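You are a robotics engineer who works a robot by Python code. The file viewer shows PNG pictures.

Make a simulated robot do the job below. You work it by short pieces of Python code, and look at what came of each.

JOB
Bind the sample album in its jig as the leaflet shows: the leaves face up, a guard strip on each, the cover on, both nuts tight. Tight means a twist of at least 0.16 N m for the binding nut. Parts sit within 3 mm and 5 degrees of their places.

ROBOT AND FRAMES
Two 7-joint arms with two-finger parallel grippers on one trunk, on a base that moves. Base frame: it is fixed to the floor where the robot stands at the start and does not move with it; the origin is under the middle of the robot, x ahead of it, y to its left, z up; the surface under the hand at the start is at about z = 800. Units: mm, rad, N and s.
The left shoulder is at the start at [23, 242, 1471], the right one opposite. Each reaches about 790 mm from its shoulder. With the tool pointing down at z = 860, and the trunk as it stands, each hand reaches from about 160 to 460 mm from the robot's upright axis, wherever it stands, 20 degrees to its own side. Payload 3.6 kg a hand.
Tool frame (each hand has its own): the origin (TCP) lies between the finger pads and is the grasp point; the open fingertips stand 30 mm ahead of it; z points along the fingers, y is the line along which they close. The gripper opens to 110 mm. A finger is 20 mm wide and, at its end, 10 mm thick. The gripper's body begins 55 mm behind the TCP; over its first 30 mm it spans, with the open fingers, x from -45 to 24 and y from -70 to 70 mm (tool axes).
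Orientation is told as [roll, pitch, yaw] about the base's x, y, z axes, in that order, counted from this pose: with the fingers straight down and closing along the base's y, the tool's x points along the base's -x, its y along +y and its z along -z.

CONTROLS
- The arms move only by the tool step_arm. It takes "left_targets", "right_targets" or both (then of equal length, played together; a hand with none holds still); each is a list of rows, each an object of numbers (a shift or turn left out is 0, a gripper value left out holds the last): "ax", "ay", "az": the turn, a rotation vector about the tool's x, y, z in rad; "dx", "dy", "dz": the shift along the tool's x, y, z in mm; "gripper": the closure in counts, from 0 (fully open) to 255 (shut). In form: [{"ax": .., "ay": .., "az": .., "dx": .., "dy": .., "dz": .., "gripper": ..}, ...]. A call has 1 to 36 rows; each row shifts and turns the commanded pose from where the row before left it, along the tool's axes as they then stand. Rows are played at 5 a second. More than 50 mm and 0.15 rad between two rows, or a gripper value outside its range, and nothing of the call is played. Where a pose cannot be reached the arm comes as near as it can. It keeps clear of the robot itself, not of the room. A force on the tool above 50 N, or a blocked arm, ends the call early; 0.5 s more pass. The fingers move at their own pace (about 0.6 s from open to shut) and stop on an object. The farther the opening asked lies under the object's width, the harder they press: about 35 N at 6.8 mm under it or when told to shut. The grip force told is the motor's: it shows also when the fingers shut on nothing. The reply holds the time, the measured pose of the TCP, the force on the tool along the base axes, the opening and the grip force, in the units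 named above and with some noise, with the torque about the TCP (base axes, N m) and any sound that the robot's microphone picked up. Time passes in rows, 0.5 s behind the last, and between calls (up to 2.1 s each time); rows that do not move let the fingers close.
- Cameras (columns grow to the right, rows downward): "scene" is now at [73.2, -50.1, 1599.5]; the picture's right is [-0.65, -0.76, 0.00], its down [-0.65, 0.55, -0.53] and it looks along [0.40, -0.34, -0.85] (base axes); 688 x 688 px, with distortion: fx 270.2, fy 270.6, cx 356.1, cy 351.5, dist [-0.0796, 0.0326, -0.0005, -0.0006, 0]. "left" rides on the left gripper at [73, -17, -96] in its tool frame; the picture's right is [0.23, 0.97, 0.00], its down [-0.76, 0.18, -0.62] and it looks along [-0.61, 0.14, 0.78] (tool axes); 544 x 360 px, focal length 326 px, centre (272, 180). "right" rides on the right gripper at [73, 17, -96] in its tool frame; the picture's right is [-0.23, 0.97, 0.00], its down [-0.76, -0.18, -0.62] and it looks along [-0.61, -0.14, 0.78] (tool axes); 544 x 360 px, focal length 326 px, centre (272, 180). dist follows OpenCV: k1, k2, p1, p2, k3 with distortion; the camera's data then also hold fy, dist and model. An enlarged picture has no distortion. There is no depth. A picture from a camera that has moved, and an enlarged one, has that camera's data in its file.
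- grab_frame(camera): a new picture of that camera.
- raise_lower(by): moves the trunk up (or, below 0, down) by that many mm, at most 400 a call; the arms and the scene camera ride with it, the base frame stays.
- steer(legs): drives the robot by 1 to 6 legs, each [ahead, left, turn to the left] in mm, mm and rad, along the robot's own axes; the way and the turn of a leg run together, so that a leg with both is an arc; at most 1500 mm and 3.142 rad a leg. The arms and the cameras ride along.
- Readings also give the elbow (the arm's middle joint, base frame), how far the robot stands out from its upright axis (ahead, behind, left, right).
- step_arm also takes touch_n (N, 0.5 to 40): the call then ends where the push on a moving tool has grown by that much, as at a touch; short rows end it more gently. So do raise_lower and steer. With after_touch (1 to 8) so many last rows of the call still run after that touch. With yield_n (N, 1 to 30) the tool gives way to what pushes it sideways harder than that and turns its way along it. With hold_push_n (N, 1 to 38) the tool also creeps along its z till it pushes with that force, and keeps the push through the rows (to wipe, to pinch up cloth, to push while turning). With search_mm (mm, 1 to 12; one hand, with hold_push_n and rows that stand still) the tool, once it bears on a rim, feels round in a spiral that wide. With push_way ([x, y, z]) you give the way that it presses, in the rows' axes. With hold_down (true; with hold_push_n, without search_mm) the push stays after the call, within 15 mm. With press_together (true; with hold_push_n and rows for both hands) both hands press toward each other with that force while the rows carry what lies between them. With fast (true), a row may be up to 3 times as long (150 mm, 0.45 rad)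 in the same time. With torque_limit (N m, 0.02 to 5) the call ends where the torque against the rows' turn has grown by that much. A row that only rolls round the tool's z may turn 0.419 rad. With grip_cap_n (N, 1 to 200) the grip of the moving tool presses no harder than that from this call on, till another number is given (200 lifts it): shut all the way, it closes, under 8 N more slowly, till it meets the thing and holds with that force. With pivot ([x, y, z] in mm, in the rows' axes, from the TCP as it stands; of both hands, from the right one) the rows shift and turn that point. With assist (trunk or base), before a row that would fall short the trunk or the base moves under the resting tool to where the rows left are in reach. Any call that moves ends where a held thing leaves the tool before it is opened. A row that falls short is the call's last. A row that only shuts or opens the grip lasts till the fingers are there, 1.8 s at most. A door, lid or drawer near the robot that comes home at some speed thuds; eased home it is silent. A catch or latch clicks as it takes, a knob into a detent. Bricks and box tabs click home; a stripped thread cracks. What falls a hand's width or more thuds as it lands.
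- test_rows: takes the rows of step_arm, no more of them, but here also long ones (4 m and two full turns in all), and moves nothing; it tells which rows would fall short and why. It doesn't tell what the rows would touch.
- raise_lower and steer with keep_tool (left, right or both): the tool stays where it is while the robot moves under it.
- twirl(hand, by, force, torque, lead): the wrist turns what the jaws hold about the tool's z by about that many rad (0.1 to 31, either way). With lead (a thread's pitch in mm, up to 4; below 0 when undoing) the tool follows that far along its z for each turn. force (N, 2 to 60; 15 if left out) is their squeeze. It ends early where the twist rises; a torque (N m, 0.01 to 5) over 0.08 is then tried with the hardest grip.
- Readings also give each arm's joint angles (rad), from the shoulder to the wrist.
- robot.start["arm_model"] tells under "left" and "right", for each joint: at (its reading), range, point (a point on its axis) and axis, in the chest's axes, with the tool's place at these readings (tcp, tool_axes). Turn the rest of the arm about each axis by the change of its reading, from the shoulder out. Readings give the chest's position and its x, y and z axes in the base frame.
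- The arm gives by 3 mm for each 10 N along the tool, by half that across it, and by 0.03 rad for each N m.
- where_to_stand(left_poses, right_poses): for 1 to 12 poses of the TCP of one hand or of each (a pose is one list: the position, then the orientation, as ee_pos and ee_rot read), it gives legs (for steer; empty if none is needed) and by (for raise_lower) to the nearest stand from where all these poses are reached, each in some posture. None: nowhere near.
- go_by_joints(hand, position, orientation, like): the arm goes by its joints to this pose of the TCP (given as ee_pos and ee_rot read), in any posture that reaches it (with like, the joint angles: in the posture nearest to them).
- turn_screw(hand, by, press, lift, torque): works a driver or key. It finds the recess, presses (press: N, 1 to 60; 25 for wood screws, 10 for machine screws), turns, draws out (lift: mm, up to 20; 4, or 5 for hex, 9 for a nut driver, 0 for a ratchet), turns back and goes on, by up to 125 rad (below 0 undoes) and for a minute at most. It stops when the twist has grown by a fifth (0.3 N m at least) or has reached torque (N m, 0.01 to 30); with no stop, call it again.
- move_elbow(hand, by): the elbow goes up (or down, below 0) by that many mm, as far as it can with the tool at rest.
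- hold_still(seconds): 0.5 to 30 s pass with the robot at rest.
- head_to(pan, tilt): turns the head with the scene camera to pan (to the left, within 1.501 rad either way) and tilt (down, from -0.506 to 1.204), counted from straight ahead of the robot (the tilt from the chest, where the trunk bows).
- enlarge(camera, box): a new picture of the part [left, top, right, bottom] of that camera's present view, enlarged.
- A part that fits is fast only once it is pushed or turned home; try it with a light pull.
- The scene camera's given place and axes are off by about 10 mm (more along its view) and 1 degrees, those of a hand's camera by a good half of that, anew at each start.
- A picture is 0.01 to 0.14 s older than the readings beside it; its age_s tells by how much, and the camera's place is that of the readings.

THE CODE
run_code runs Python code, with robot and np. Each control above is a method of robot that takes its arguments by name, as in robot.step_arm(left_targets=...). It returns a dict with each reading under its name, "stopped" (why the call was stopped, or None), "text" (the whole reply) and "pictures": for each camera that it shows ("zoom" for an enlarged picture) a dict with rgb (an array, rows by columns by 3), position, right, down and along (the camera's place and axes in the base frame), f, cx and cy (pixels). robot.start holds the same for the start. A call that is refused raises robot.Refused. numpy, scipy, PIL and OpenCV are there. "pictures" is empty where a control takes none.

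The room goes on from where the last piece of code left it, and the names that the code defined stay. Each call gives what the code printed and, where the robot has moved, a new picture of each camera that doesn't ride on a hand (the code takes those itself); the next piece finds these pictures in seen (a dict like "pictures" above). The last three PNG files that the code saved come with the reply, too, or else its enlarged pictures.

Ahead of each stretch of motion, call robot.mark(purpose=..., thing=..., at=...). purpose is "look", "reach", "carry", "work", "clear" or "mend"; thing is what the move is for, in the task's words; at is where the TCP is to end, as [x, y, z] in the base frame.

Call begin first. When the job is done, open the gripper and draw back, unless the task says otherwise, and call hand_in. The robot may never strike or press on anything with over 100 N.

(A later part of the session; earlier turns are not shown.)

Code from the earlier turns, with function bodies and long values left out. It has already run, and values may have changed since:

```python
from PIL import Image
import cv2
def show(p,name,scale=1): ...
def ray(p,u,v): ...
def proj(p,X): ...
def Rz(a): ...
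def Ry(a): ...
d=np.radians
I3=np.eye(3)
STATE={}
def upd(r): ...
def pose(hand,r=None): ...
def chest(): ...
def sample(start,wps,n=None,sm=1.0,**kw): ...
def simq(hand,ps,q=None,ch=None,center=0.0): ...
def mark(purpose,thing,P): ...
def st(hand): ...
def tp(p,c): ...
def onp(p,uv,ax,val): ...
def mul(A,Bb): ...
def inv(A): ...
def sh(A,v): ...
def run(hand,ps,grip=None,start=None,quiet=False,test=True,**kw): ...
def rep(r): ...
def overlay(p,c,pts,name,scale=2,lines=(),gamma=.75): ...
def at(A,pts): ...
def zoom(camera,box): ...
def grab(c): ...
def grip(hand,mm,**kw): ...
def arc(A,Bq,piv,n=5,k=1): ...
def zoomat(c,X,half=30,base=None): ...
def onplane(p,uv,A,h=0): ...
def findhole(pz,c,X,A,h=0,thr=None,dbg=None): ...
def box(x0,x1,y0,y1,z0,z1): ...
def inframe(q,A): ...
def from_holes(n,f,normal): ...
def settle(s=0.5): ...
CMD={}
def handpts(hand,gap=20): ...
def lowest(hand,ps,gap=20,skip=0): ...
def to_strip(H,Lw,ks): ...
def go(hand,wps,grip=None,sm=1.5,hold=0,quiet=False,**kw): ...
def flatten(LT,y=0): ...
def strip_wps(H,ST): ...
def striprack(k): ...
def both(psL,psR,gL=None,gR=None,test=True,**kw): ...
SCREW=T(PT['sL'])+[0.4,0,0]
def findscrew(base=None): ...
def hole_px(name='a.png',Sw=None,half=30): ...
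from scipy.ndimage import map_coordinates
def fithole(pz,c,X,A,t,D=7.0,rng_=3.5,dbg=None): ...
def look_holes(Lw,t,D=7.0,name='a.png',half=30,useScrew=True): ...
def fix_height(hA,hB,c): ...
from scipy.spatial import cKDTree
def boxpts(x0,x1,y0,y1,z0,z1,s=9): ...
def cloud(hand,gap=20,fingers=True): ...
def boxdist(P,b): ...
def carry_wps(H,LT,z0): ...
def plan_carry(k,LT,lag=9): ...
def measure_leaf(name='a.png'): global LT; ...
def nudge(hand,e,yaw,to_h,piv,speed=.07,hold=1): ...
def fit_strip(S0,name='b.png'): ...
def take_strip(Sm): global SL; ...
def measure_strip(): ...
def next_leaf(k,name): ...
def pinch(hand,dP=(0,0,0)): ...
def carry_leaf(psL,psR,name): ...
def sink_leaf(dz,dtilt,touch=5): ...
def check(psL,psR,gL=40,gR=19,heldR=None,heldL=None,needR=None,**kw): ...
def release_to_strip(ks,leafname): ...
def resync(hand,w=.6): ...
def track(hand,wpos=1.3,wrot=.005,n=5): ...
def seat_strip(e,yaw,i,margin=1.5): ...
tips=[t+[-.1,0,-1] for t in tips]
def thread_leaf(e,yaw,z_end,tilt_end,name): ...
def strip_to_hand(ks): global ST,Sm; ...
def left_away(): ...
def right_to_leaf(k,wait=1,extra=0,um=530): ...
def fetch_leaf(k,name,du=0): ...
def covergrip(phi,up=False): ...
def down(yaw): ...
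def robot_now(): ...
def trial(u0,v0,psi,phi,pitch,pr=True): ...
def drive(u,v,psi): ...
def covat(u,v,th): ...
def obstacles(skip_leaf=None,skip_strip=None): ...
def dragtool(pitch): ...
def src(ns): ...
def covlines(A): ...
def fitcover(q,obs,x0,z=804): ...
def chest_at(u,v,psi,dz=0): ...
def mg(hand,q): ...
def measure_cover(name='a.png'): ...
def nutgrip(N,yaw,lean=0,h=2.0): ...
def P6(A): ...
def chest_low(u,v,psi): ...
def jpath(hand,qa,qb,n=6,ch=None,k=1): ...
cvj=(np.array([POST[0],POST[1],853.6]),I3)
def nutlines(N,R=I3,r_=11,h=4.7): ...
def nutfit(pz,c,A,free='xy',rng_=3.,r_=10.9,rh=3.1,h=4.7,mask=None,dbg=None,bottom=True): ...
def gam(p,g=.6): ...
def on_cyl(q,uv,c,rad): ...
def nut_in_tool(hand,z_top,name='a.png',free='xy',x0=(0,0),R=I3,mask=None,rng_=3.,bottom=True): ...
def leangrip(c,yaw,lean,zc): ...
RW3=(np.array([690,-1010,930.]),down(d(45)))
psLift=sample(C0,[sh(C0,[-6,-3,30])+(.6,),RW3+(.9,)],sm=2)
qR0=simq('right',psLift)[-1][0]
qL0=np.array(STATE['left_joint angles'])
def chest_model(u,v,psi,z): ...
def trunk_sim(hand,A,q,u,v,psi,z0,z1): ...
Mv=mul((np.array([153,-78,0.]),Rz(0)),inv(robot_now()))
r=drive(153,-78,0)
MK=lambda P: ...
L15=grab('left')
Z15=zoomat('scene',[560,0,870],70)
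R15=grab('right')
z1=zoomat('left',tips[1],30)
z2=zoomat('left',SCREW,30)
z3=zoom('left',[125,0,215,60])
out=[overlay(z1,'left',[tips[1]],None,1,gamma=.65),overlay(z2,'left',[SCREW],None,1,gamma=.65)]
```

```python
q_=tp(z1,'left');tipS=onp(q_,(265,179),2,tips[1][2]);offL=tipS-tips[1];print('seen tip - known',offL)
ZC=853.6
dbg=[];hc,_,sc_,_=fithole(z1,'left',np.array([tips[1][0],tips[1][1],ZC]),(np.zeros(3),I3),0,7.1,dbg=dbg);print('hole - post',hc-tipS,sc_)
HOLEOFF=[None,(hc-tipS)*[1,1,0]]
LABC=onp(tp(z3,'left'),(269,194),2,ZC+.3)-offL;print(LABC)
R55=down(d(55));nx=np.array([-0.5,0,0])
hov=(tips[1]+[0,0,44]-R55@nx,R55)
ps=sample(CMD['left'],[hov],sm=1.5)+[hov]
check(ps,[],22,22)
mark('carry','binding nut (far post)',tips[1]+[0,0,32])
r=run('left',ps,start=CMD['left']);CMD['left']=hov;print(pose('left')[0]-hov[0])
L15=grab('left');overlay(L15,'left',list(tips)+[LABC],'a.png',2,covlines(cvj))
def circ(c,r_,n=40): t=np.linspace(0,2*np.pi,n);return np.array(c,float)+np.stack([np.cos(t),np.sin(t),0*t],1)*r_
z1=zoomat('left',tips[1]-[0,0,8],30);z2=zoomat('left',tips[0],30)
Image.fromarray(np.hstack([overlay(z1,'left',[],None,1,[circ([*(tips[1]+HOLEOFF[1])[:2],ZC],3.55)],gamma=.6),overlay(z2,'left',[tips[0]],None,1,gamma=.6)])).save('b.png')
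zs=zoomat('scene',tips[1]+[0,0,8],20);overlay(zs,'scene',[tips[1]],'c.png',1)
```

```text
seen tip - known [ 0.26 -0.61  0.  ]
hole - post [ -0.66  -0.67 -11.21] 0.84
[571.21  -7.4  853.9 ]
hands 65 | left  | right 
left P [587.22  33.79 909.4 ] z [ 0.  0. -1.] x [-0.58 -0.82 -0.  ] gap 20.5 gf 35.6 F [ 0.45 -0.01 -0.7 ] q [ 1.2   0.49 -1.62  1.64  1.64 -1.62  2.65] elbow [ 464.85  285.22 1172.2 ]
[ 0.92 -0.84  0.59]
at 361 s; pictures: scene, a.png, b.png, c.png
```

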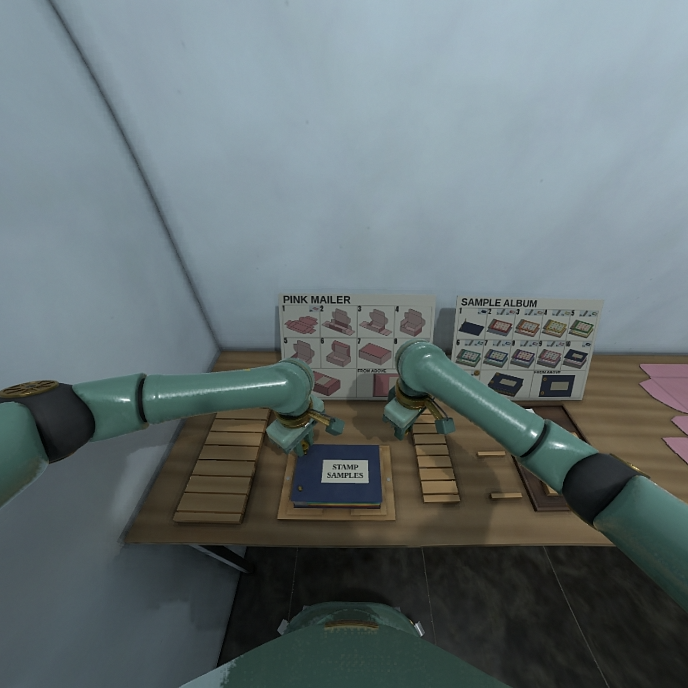

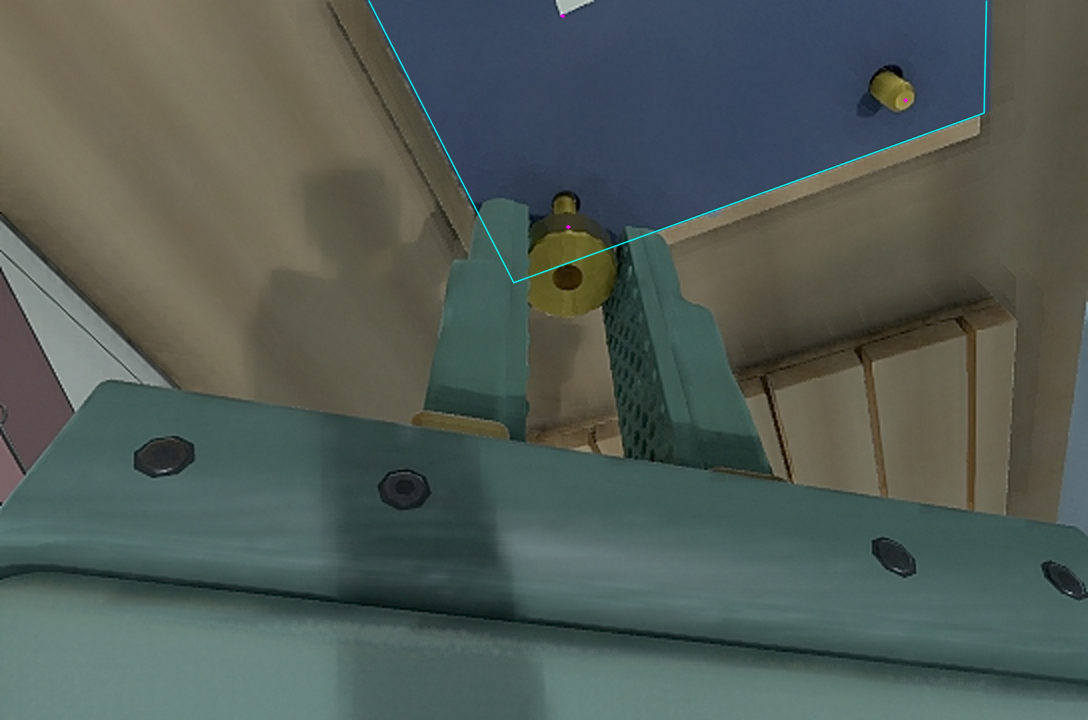

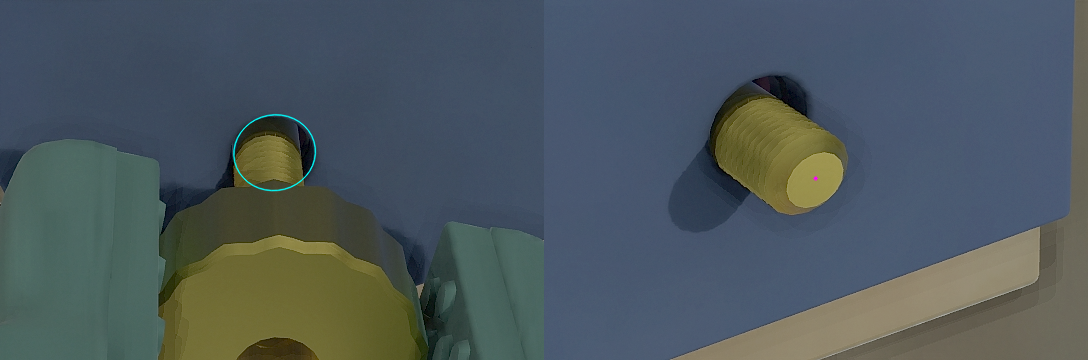

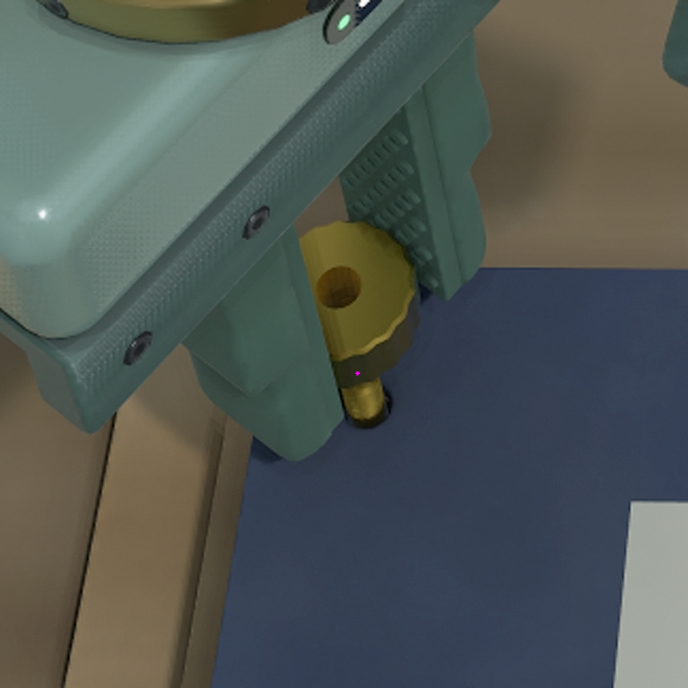

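```python
def lateral(q,uv_nut,uv_post,ref):
    """offset of the nut from the post across this camera's azimuth, and that direction"""
    o_,dn=ray(q,*uv_nut);_,dp=ray(q,*uv_post);dist=np.linalg.norm((ref-o_)[:2])
    a=dp[:2]/np.linalg.norm(dp[:2]);nrm=np.array([-a[1],a[0]]);return nrm,dist*(dn[:2]@nrm)/np.linalg.norm(dn[:2])
x=nut_in_tool('left',21,None,free='xyz',mask=MK);H=pose('left');q1_=tp(z1,'left')
n1,e1=lateral(q1_,proj(q1_,at(H,x))[0],(268.3,170),tips[1])
zs2=zoomat('scene',tips[1]+[0,0,8],10);show(zs2,'c.png',1)
n2,e2=lateral(tp(zs,'scene'),(339,287),(364,398),tips[1])
print(n1,e1,n2,e2,np.linalg.solve([n1,n2],[e1,e2]))
dbg=[];hc,_,sc_,_=fithole(z1,'left',np.array([*(tips[1]+HOLEOFF[1])[:2],ZC]),(np.zeros(3),I3),0,7.1,rng_=2,dbg=dbg)
print('by the hole: nut - post',at(H,x)[0]-(hc-HOLEOFF[1]),sc_)
print('near tip seen - known',onp(tp(z2,'left'),(814.5-544,180),2,tips[0][2])-tips[0])
```

```text
left nut top in tool [-0.09 -0.11 19.36] 0.85
[-0.96  0.27] -0.894741997881481 [-0.36  0.93] -0.4483269778481052 [ 0.89 -0.13]
by the hole: nut - post [ 0.6  -1.18 36.44] 0.83
near tip seen - known [0.06 0.14 0.  ]
at 361 s; pictures: c.png
```

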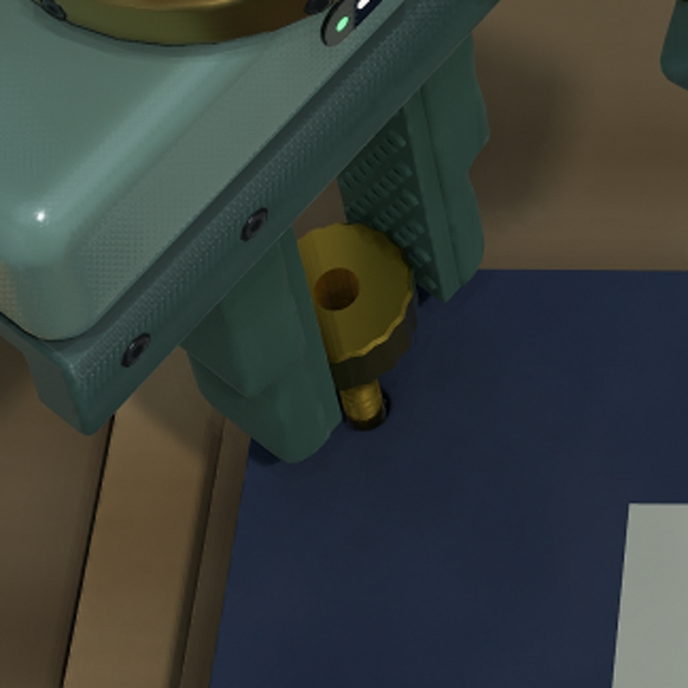

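```python
tgt=sh(CMD['left'],[-.5,.25,-8])
mark('carry','binding nut (far post)',tgt[0])
r=go('left',[tgt+(.12,)],sm=1,hold=1);print(pose('left')[0]-tgt[0])
z1=zoomat('left',tips[1]-[0,0,4],30);z2=zoomat('left',tips[0],30)
Image.fromarray(np.hstack([overlay(z1,'left',[],None,1,[circ([*(tips[1]+HOLEOFF[1])[:2],ZC],3.55)],gamma=.6),overlay(z2,'left',[tips[0]],None,1,gamma=.6)])).save('b.png')
zs=zoomat('scene',tips[1]+[0,0,4],20)
Image.fromarray(cv2.resize(gam(zs,.7)[240:450,250:460],None,fx=4,fy=4,interpolation=cv2.INTER_CUBIC)).save('c.png')
```

```text
left P [587.28  34.37 901.7 ] z [-0.  0. -1.] x [-0.58 -0.82  0.  ] gap 20.5 gf 35.5 F [ 0.56  0.93 -0.1 ] q [ 1.18  0.48 -1.62  1.62  1.62 -1.6   2.63] elbow [ 461.96  280.55 1166.5 ]
[ 1.48 -0.51  0.89]
at 362 s; pictures: scene, b.png, c.png
```

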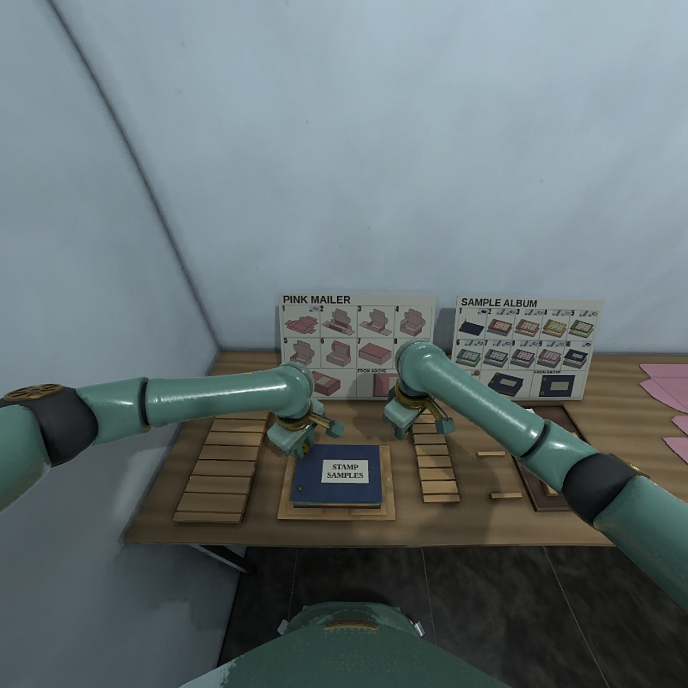

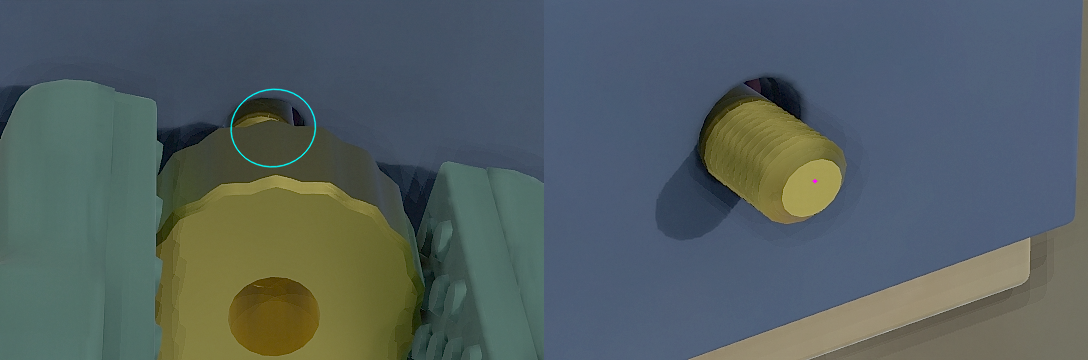

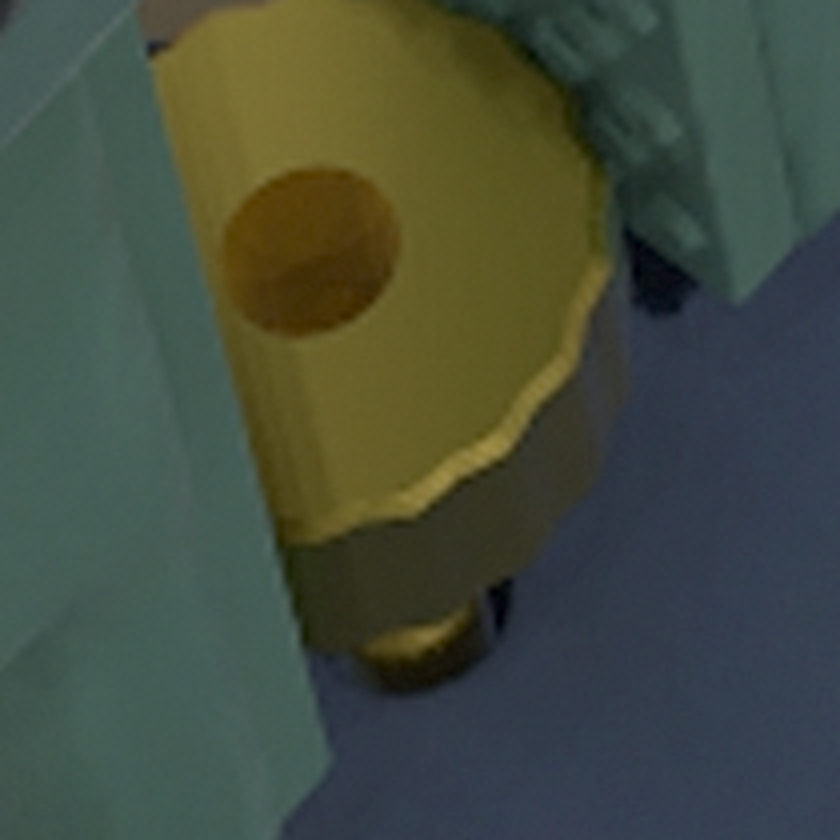

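```python
H=pose('left');x=np.array([-0.5,0,20.2]);q1_=tp(z1,'left');q2_=tp(z2,'left')
def arcfit(pz,c,X,r_,ang,rng_=2.5,dbg=None):
    """fit the part of a level circle that lies toward the camera (within ang)"""
    q=tp(pz,c);im=np.log(cv2.GaussianBlur(pz['rgb'].astype(np.float32),(0,0),.8)+10)
    a0=np.arctan2(*(q['position']-X)[[1,0]]);t=a0+np.linspace(-ang,ang,50);N=np.stack([np.cos(t),np.sin(t),0*t],1)
    def score(C):
        def smp(e):
            uv=proj(q,(X+C[:,None,:]+N*(r_+e)).reshape(-1,3));return np.stack([map_coordinates(im[...,k],[uv[:,1],uv[:,0]],order=1,mode='nearest') for k in range(3)],1).reshape(len(C),-1,3)
        return np.sqrt(np.maximum(0,(smp(.22)-smp(-.22))[...,2])).mean(1)
    best=np.zeros(3)
    for R_,stp in((rng_,.15),(.2,.03)):
        g_=np.arange(-R_,R_+1e-6,stp);C=best+np.stack(np.meshgrid(g_,g_,[0]),-1).reshape(-1,3);sc=score(C);best=C[sc.argmax()]
    if dbg is not None:
        o=gam(pz).copy()
        for p_ in proj(q,X+best+N*r_): cv2.circle(o,(int(p_[0]*16),int(p_[1]*16)),10,(255,0,255),-1,cv2.LINE_AA,4)
        dbg.append(o)
    return X+best,sc.max()
dbg=[];hc,s_=arcfit(z1,'left',np.array([*(tips[1]+HOLEOFF[1])[:2],ZC]),3.55,1.25,dbg=dbg);Image.fromarray(cv2.resize(dbg[0],None,fx=2,fy=2)).save('a.png')
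print('far hole seen - known',hc-HOLEOFF[1]-tips[1],'nut - post',at(H,x)[0]-(hc-HOLEOFF[1]))
nt=onp(q2_,(267,187.5),2,tips[0][2]);print('near tip seen - known',nt-tips[0])
cpos=q1_['position'];k=80/np.linalg.norm((hc-HOLEOFF[1]-nt)[:2]);print('scale',k,'height error',(k-1)*(cpos[2]-860))
qs_=tp(zs,'scene');f4=lambda u,v:(250+(u+.5)/4-.5,240+(v+.5)/4-.5)
n2,e2=lateral(qs_,f4(310,251),f4(413,630),tips[1]);print(n2,e2)
```

```text
far hole seen - known [  0.84   0.39 -11.21] nut - post [ 0.11 -0.63 27.9 ]
near tip seen - known [0.25 0.41 0.  ]
scale 0.9939847892010533 height error -0.8668675068143088
[-0.36  0.93] 0.2277365582028355
at 362 s; pictures: a.png
```

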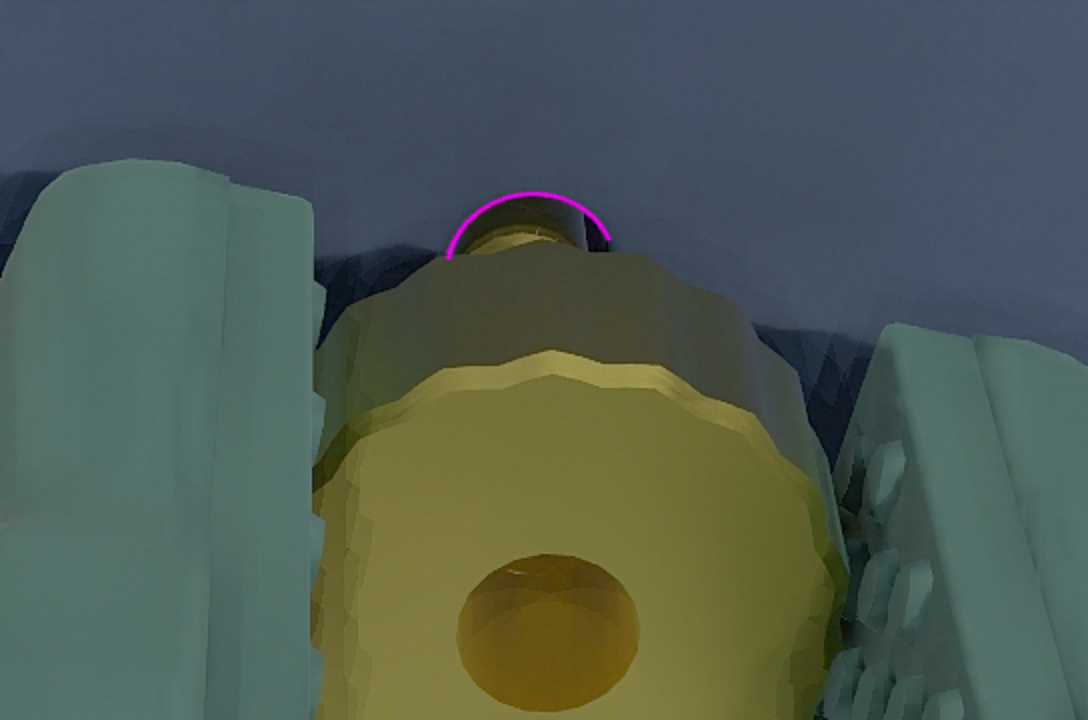

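```python
C0=CMD['left'];z0=pose('left')[0][2]
tgt=sh(C0,[-.1,0,-7.5])
ps=[sh(C0,np.array([-.1,0,-7.5])*k/7) for k in range(1,8)]
mark('carry','binding nut (far post)',tgt[0])
r=run('left',ps,start=C0,touch_n=4);print(r['stopped'],pose('left')[0][2]-z0,STATE['left_torque'])
CMD['left']=pose('left') if r['stopped'] else tgt
def post_view(hand,i):
    z1=zoomat(hand,tips[i]+[0,0,2],40);zs=zoomat('scene',tips[i]+[0,0,2],20)
    a=cv2.resize(gam(zs,.7)[224:464,224:464],(540,540),interpolation=cv2.INTER_CUBIC)
    Image.fromarray(np.hstack([cv2.resize(gam(z1,.7),(816,540),interpolation=cv2.INTER_CUBIC),a])).save('b.png');return z1,zs
z1,zs=post_view('left',1)
x=nut_in_tool('left',21,None,free='xyz',mask=MK)
```

```text
left P [585.51  33.43 892.8 ] z [ 0.  0. -1.] x [-0.58 -0.82  0.  ] gap 20.5 gf 34.9 F [ 0.13 -0.05 -0.9 ] q [ 1.17  0.48 -1.62  1.61  1.6  -1.59  2.62] elbow [ 460.21  282.16 1164.8 ]
None -8.900000000000091 [-0.03, -0.02, -0.02]
left nut top in tool [-0.14 -0.03 19.53] 0.88
at 364 s; pictures: scene, b.png
```

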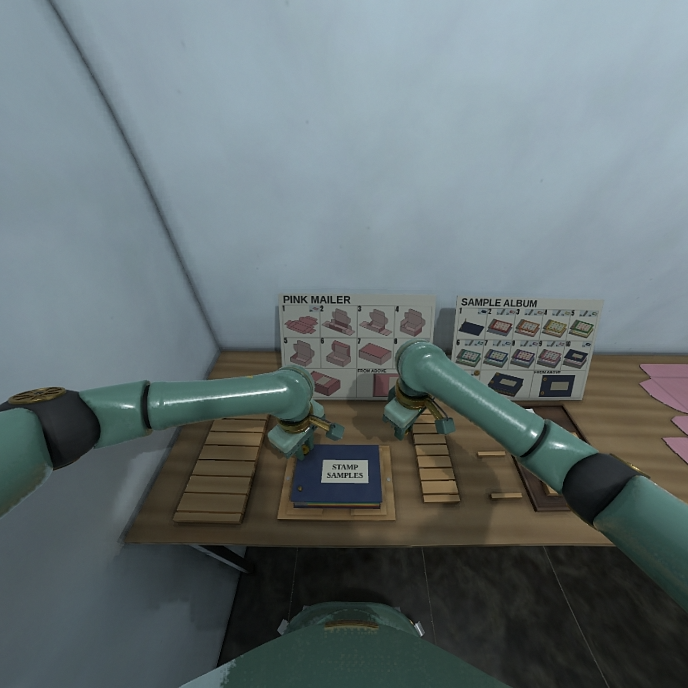

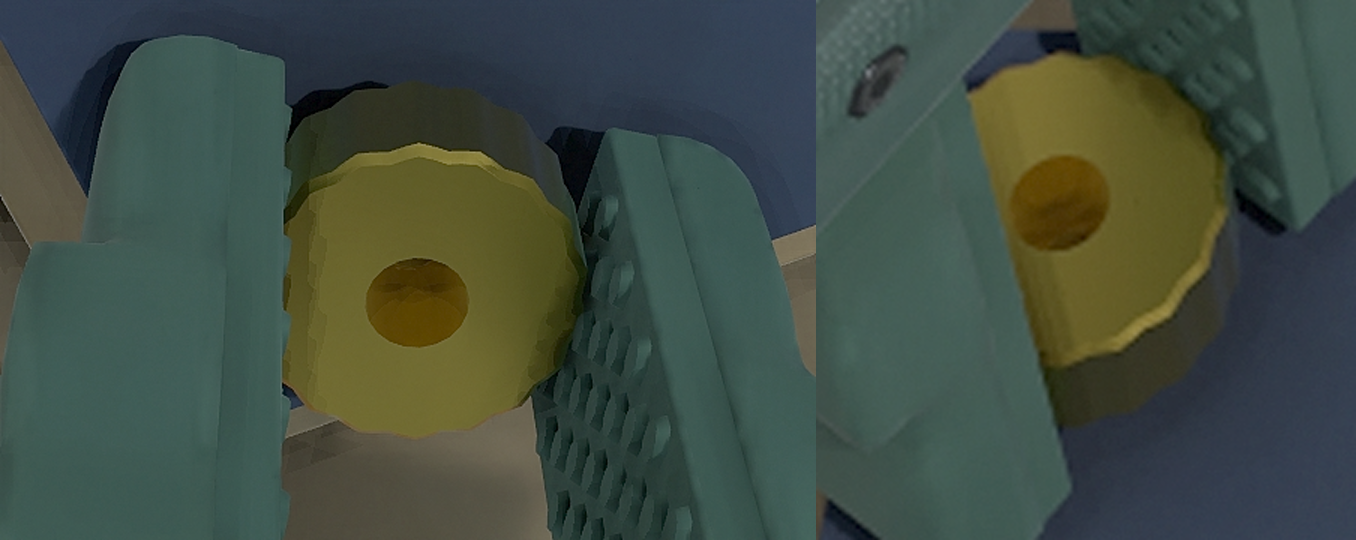

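```python
C0=CMD['left'];z0=pose('left')[0][2]
ps=[sh(C0,np.array([0,0,-1.])*k) for k in range(1,7)]
mark('carry','binding nut (far post)',ps[-1][0])
r=run('left',ps,start=C0,touch_n=4);print(r['stopped'],pose('left')[0][2]-z0,STATE['left_torque'])
CMD['left']=pose('left') if r['stopped'] else ps[-1]
z1,zs=post_view('left',1)
x=nut_in_tool('left',21,None,free='xyz',mask=MK)
z2=zoomat('left',tips[0],30);show(z2,'a.png',1)
print([l for l in r['text'].split('\n') if 'allow' in l])
```

```text
STOP: stopped in row 3 (left hand): the force on the tool changed by as much as was asked; the commanded pose now lies on the row's line, as far along as the tool got ["stopped in row 3 (left hand): the force on the tool changed by as much as was asked; the commanded pose now lies on the row's line, as far along as the tool got"]
left P [585.64  33.38 892.7 ] z [ 0.  0. -1.] x [-0.58 -0.82  0.  ] gap 20.5 gf 35.2 F [-0.91  1.01  1.1 ] q [ 1.17  0.48 -1.62  1.6   1.61 -1.59  2.62] elbow [ 460.21  282.16 1164.8 ]
stopped in row 3 (left hand): the force on the tool changed by as much as was asked; the commanded pose now lies on the row's line, as far along as the tool got -0.09999999999990905 [-0.03, 0.03, -0.01]
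left nut top in tool [-0.04 -0.06 19.36] 0.87
["left joints allow a turn about the tool's z of: [5.585, -0.349]"]
at 365 s; pictures: scene, b.png, a.png
```

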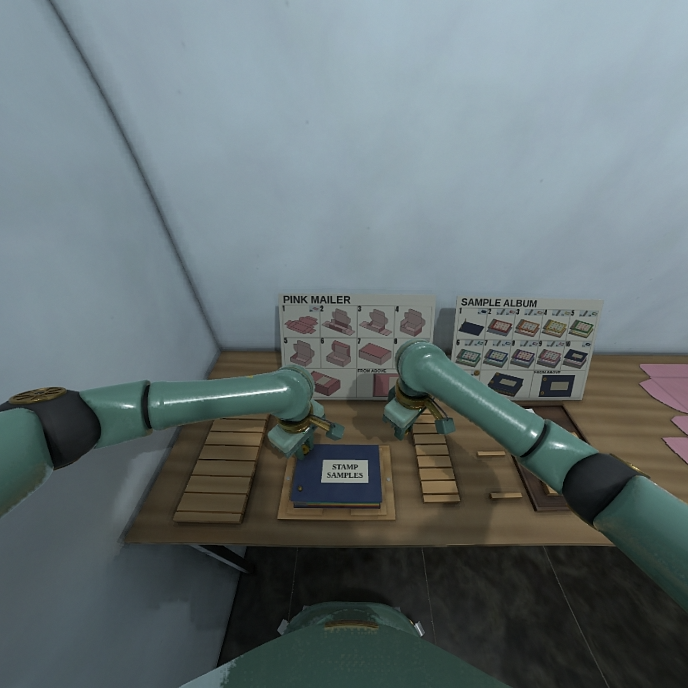

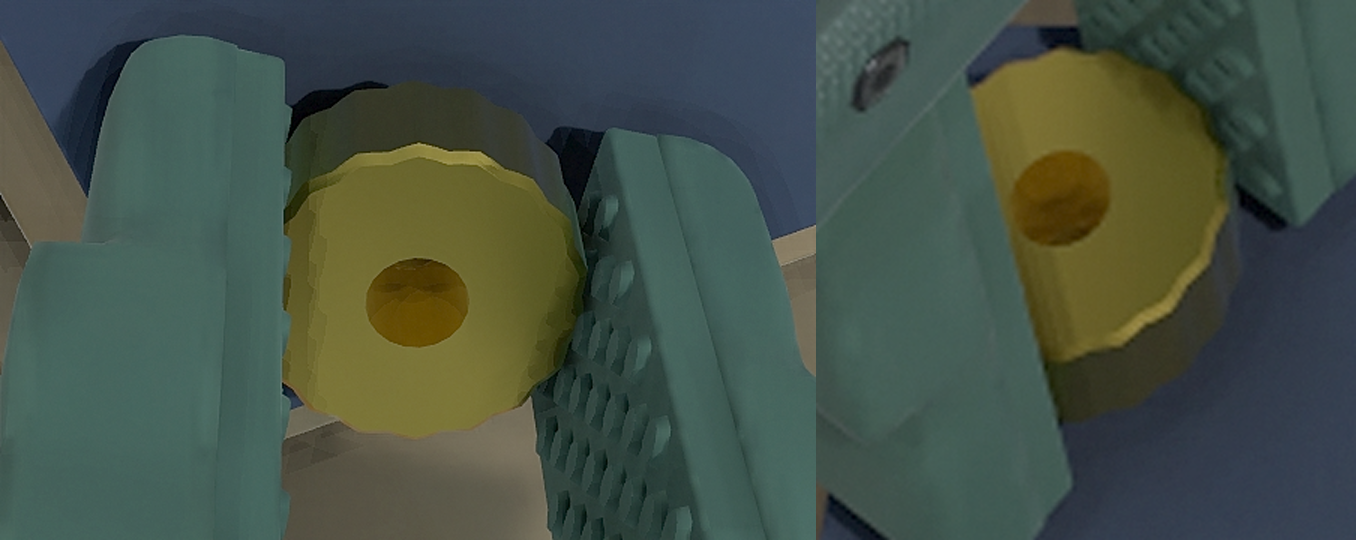

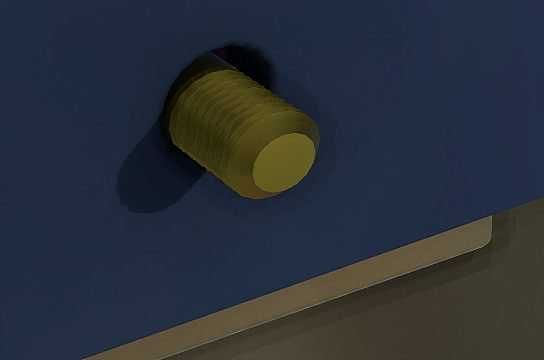

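```python
mark('work','binding nut (far post)',pose('left')[0]-[0,0,2])
r=upd(robot.twirl(hand='left',by=12.5,force=15,torque=0.22,lead=1.0));print(r['text'])
st('left')
z1,zs=post_view('left',1)
x=nut_in_tool('left',21,'a.png',free='xyz');print('nut top at',at(pose('left'),x)[0])
```

```text
t: 401.9
left_ee_pos: [544.4, -218.4, 890.8]
left_ee_rot: [-0.001, -0.002, -2.555]
left_ft_force: [-0.3, 0.3, -0.2]
left_mean force: [0.07, 0.06, -0.63]
left_torque: [0.02, -0.03, -0.01]
left_finger_gap: 33.0
left_finger_force: 0.1
left_joint angles: [1.105, 0.476, -1.536, 1.597, 1.588, -1.651, -0.452]
left_elbow: [527.5, 61.0, 1147.0]
right_ee_pos: [478.8, -430.3, 930.7]
right_ee_rot: [-0.003, 0.003, 0.352]
right_ft_force: [0.2, 0.0, -0.2]
right_mean force: [-0.1, -0.03, -0.29]
right_torque: [-0.01, 0.04, -0.01]
right_finger_gap: 20.6
right_finger_force: 35.0
right_joint angles: [0.845, 0.335, -0.99, 1.539, 1.567, -2.169, 0.871]
right_elbow: [211.9, -538.6, 1094.8]
trunk travel left (down, up): [-411.0, 352.0]
robot x, y, heading: [105.6, -135.1, -0.446]
stands out: [518.0, 299.0, 423.0, 397.0]
chest position: [130.7, -143.8, 1298.6]
chest axes: [[0.8997, -0.4313, -0.0669], [0.4323, 0.9017, 0.0], [0.0603, -0.0289, 0.9978]]
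head pan, tilt: [-0.002, 0.75]
fingers rolled: 12.497
strokes: 5
left P [585.61  33.7  890.8 ] z [-0. -0. -1.] x [ 0.52  0.86 -0.  ] gap 33.0 gf 0.1 F [-0.4   0.14 -0.2 ] q [ 1.1   0.48 -1.54  1.6   1.59 -1.65 -0.45] elbow [ 451.55  279.42 1147.  ]
left nut top in tool [ 0.01  0.4  21.26] 1.09
nut top at [585.91  33.47 869.54]
at 402 s; pictures: scene, b.png, a.png
```

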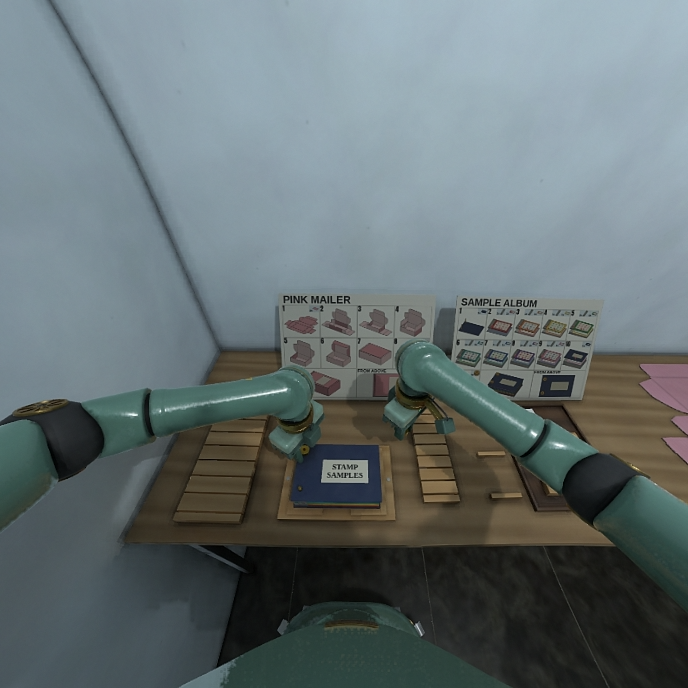

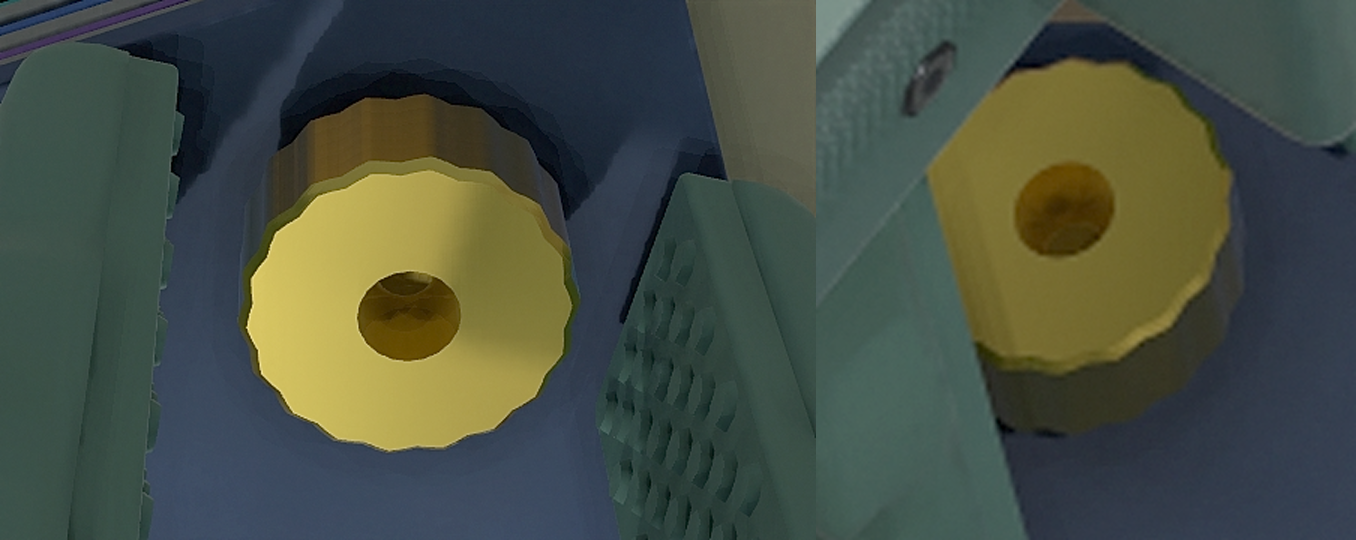

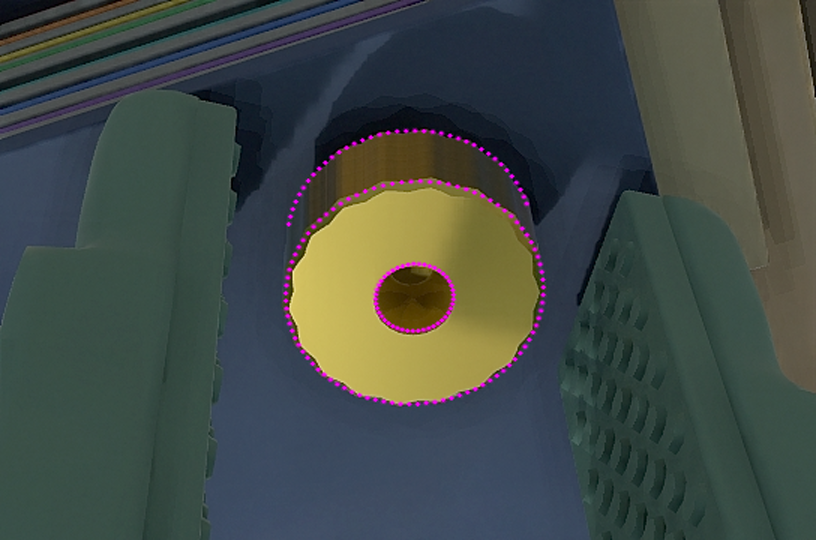

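```python
mark('work','binding nut (far post)',pose('left')[0]-[0,0,3])
r=upd(robot.twirl(hand='left',by=31,force=15,torque=0.22,lead=1.0));rep(r);print({k:v for k,v in r.items() if k not in STATE or k in('t','stopped','left_torque','fingers rolled','strokes')}.keys())
st('left');print(r['t'],r['left_torque'])
z1,zs=post_view('left',1)
x=nut_in_tool('left',22,'a.png',free='xyz');print('nut top at',at(pose('left'),x)[0])
```

```text
STOP: the twist at the wrist rose to the torque asked for ['fingers rolled: 13.491', 'strokes: 7', 'stopped: the twist at the wrist rose to the torque asked for']
dict_keys(['stopped', 'text', 't', 'left_torque', 'fingers rolled', 'strokes', 'pictures'])
left P [586.54  35.46 890.8 ] z [-0.02 -0.   -1.  ] x [ 1.    0.1  -0.02] gap 31.4 gf 0.1 F [ 0.44 -0.46  0.6 ] q [ 1.08  0.47 -1.5   1.58  1.59 -1.68 -1.4 ] elbow [ 450.63  279.98 1145.3 ]
454.6 [-0.02, 0.0, 0.0]
left nut top in tool [-1.33  0.15 22.78] 1.18
nut top at [584.88  35.11 868.05]
at 455 s; pictures: scene, b.png, a.png
```

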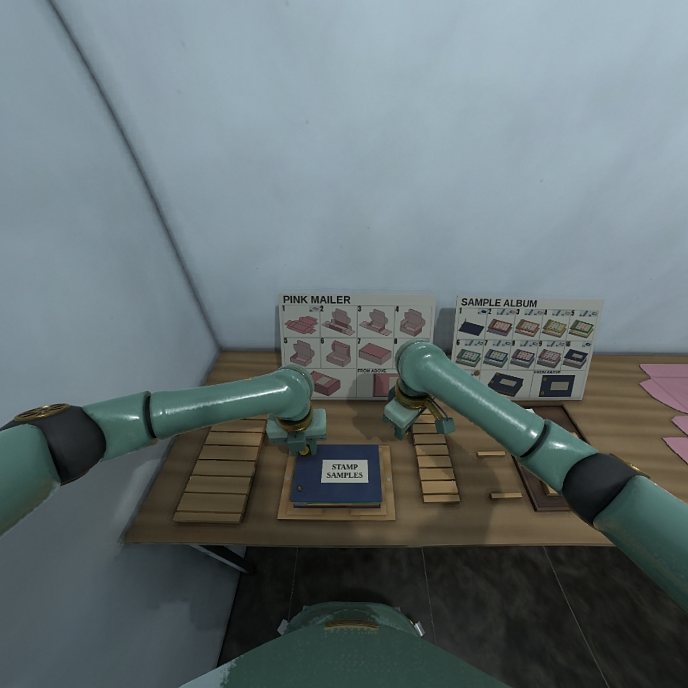

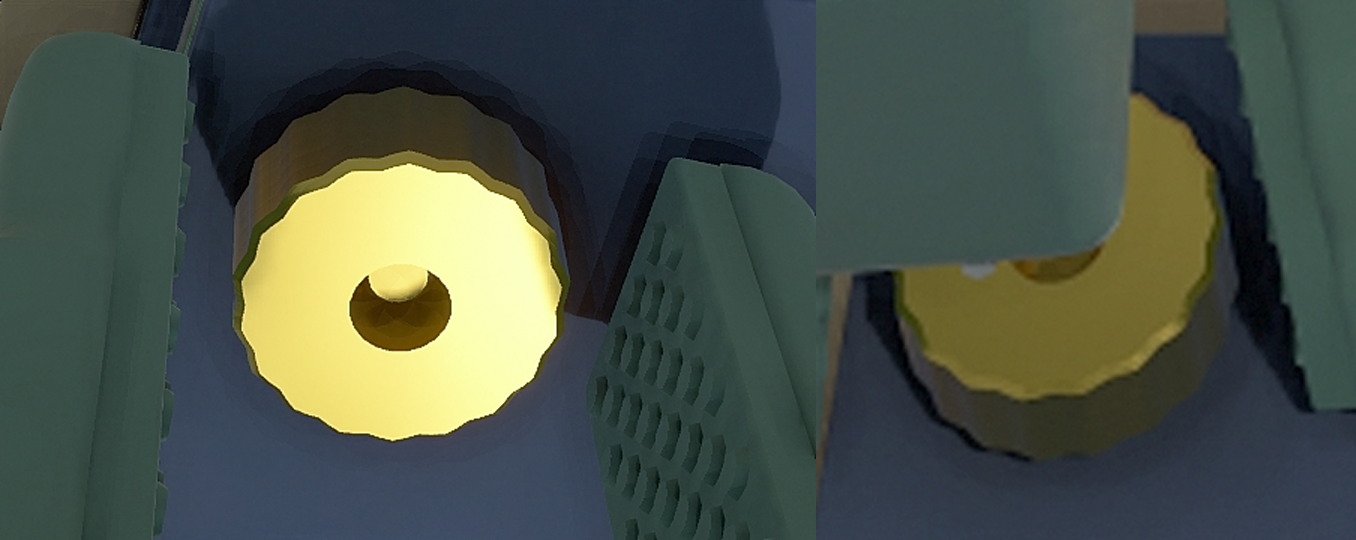

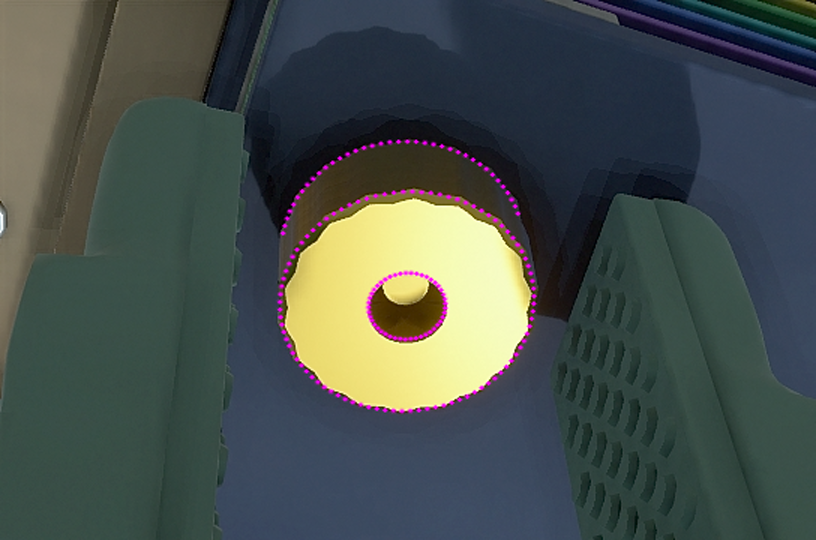

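```python
CMD['left']=pose('left');C0=CMD['left'];AW=(np.array([665,165,985.]),C0[1])
psL=sample(C0,[sh(C0,[0,0,35])+(.6,),AW+(.9,)],sm=2)
R45=down(d(45));hov=(tips[0]+[-.3,-.4,44]-R45@[-.6,-.2,0],R45)
psR=[CMD['right']]*2+sample(CMD['right'],[sh(hov,[8,-18,14])+(.85,),hov+(.4,)],sm=2)+[hov]
m=check(psL,psR,32,22);print(len(psL),len(psR))
oL=simq('left',psL);oR=simq('right',psR);print(oL[-1][0].round(2),max(o[3][1] for o in oL),oR[-1][0].round(2),max(o[1] for o in oR))
sweep=np.concatenate([at((tips[0]+[0,0,25],down(a_)),cloud('right',34)) for a_ in np.linspace(0,6.28,25)])
print('sweep to left hand',cKDTree(at(AW,cloud('left',32))).query(sweep)[0].min())
fa=np.linspace(oL[-1][3],oL[-1][4],20);print('sweep to left forearm axis',cKDTree(fa).query(sweep)[0].min())
assert m>40 and max(o[3][1] for o in oL)<330
mark('carry','binding nut (near post)',tips[0]+[0,0,28])
r=both(psL,psR);print(pose('right')[0]-hov[0])
x=nut_in_tool('right',21,None,free='xyz',mask=MK)
R15=grab('right');overlay(R15,'right',list(tips)+[LABC],'a.png',2,covlines(cvj))
z1=zoomat('right',tips[0]-[0,0,2],30);zs=zoomat('scene',tips[0]+[0,0,8],20)
a_=cv2.resize(gam(zs,.7)[224:464,224:464],(720,720),interpolation=cv2.INTER_CUBIC);Image.fromarray(a_).save('c.png')
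overlay(z1,'right',[],'b.png',2,[circ([*(tips[0]+HOLEOFF[1])[:2],ZC],3.55)],gamma=.6)
```

```text
hands 97 | left 13:post1 | right 14:post0 14:post0
8 14
[ 1.25  0.7  -1.37  1.48  1.87 -1.81 -1.71] 344.623511258956 [ 0.8  -0.17 -1.25  1.33  1.38 -2.13  1.23] 0.008333034445714873
sweep to left hand 55.33512001701529
sweep to left forearm axis 163.25498431801157
Traceback (most recent call last):
  File "code171", line 11, in <module>
    assert m>40 and max(o[3][1] for o in oL)<330
           ^^^^^^^^^^^^^^^^^^^^^^^^^^^^^^^^^^^^^
AssertionError
at 455 s; pictures: none, as the robot has not moved
```

```python
for P_ in[(700,110,975),(690,120,960),(700,130,960),(710,100,960)]:
    AW=(np.array(P_,float),C0[1]);psL=sample(C0,[sh(C0,[0,0,35])+(.6,),AW+(.9,)],sm=2);oL=simq('left',psL)
    A_=at(AW,cloud('left',32));O=obstacles()
    print(P_,oL[-1][0].round(2),round(max(o[1] for o in oL),1),'elbow v',round(max(o[3][1] for o in oL)),'sweep',round(cKDTree(A_).query(sweep)[0].min()),round(cKDTree(np.linspace(oL[-1][3],oL[-1][4],20)).query(sweep)[0].min()),min((round(boxdist(A_,v)),k) for k,v in O.items()))
```

```text
(700, 110, 975) [ 1.27  0.48 -1.37  1.24  1.83 -1.81 -1.74] 0.0 elbow v 294 sweep 55 141 (70, 'leaflet9')
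(690, 120, 960) [ 1.23  0.52 -1.38  1.28  1.8  -1.77 -1.74] 0.0 elbow v 299 sweep 47 137 (73, 'leaflet8')
(700, 130, 960) [ 1.24  0.51 -1.36  1.23  1.8  -1.77 -1.8 ] 0.0 elbow v 300 sweep 61 146 (64, 'leaflet8')
(710, 100, 960) [ 1.25  0.42 -1.37  1.14  1.8  -1.77 -1.79] 0.0 elbow v 289 sweep 61 131 (56, 'leaflet8')
at 455 s; pictures: none, as the robot has not moved
```

```python
AW=(np.array([700,125,965.]),C0[1]);psL=sample(C0,[sh(C0,[0,0,35])+(.6,),AW+(.9,)],sm=2)
m=check(psL,psR,32,22);assert m>40
mark('carry','binding nut (near post)',tips[0]+[0,0,28])
r=both(psL,psR);print(pose('right')[0]-hov[0])
x=nut_in_tool('right',21,None,free='xyz',mask=MK)
R15=grab('right');overlay(R15,'right',list(tips)+[LABC],'a.png',2,covlines(cvj))
z1=zoomat('right',tips[0]-[0,0,2],30);zs=zoomat('scene',tips[0]+[0,0,8],20)
a_=cv2.resize(gam(zs,.7)[224:464,224:464],(720,720),interpolation=cv2.INTER_CUBIC);Image.fromarray(a_).save('c.png')
_=overlay(z1,'right',[],'b.png',2,[circ([*(tips[0]+HOLEOFF[1])[:2],ZC],3.55)],gamma=.6)
```

```text
hands 98 | left 13:post1 | right 14:post0 14:post0
left P [700.64 125.39 963.6 ] z [-0.02 -0.   -1.  ] x [ 1.    0.1  -0.02] gap 31.4 gf 0.0 F [-0.27 -0.13  0.5 ] q [ 1.25  0.52 -1.36  1.24  1.81 -1.78 -1.78] elbow [ 465.58  293.3  1195.3 ]
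right P [505.14  34.25 908.1 ] z [ 0.  0. -1.] x [-0.7  -0.71 -0.  ] gap 20.4 gf 35.3 F [-0.23 -0.22  0.3 ] q [ 0.81 -0.17 -1.26  1.34  1.4  -2.13  1.24] elbow [ 409.01 -237.92 1079.  ]
[-0.68  0.02 -0.72]
right nut top in tool [-0.89 -0.26 20.06] 0.82
at 457 s; pictures: scene, a.png, c.png, b.png
```

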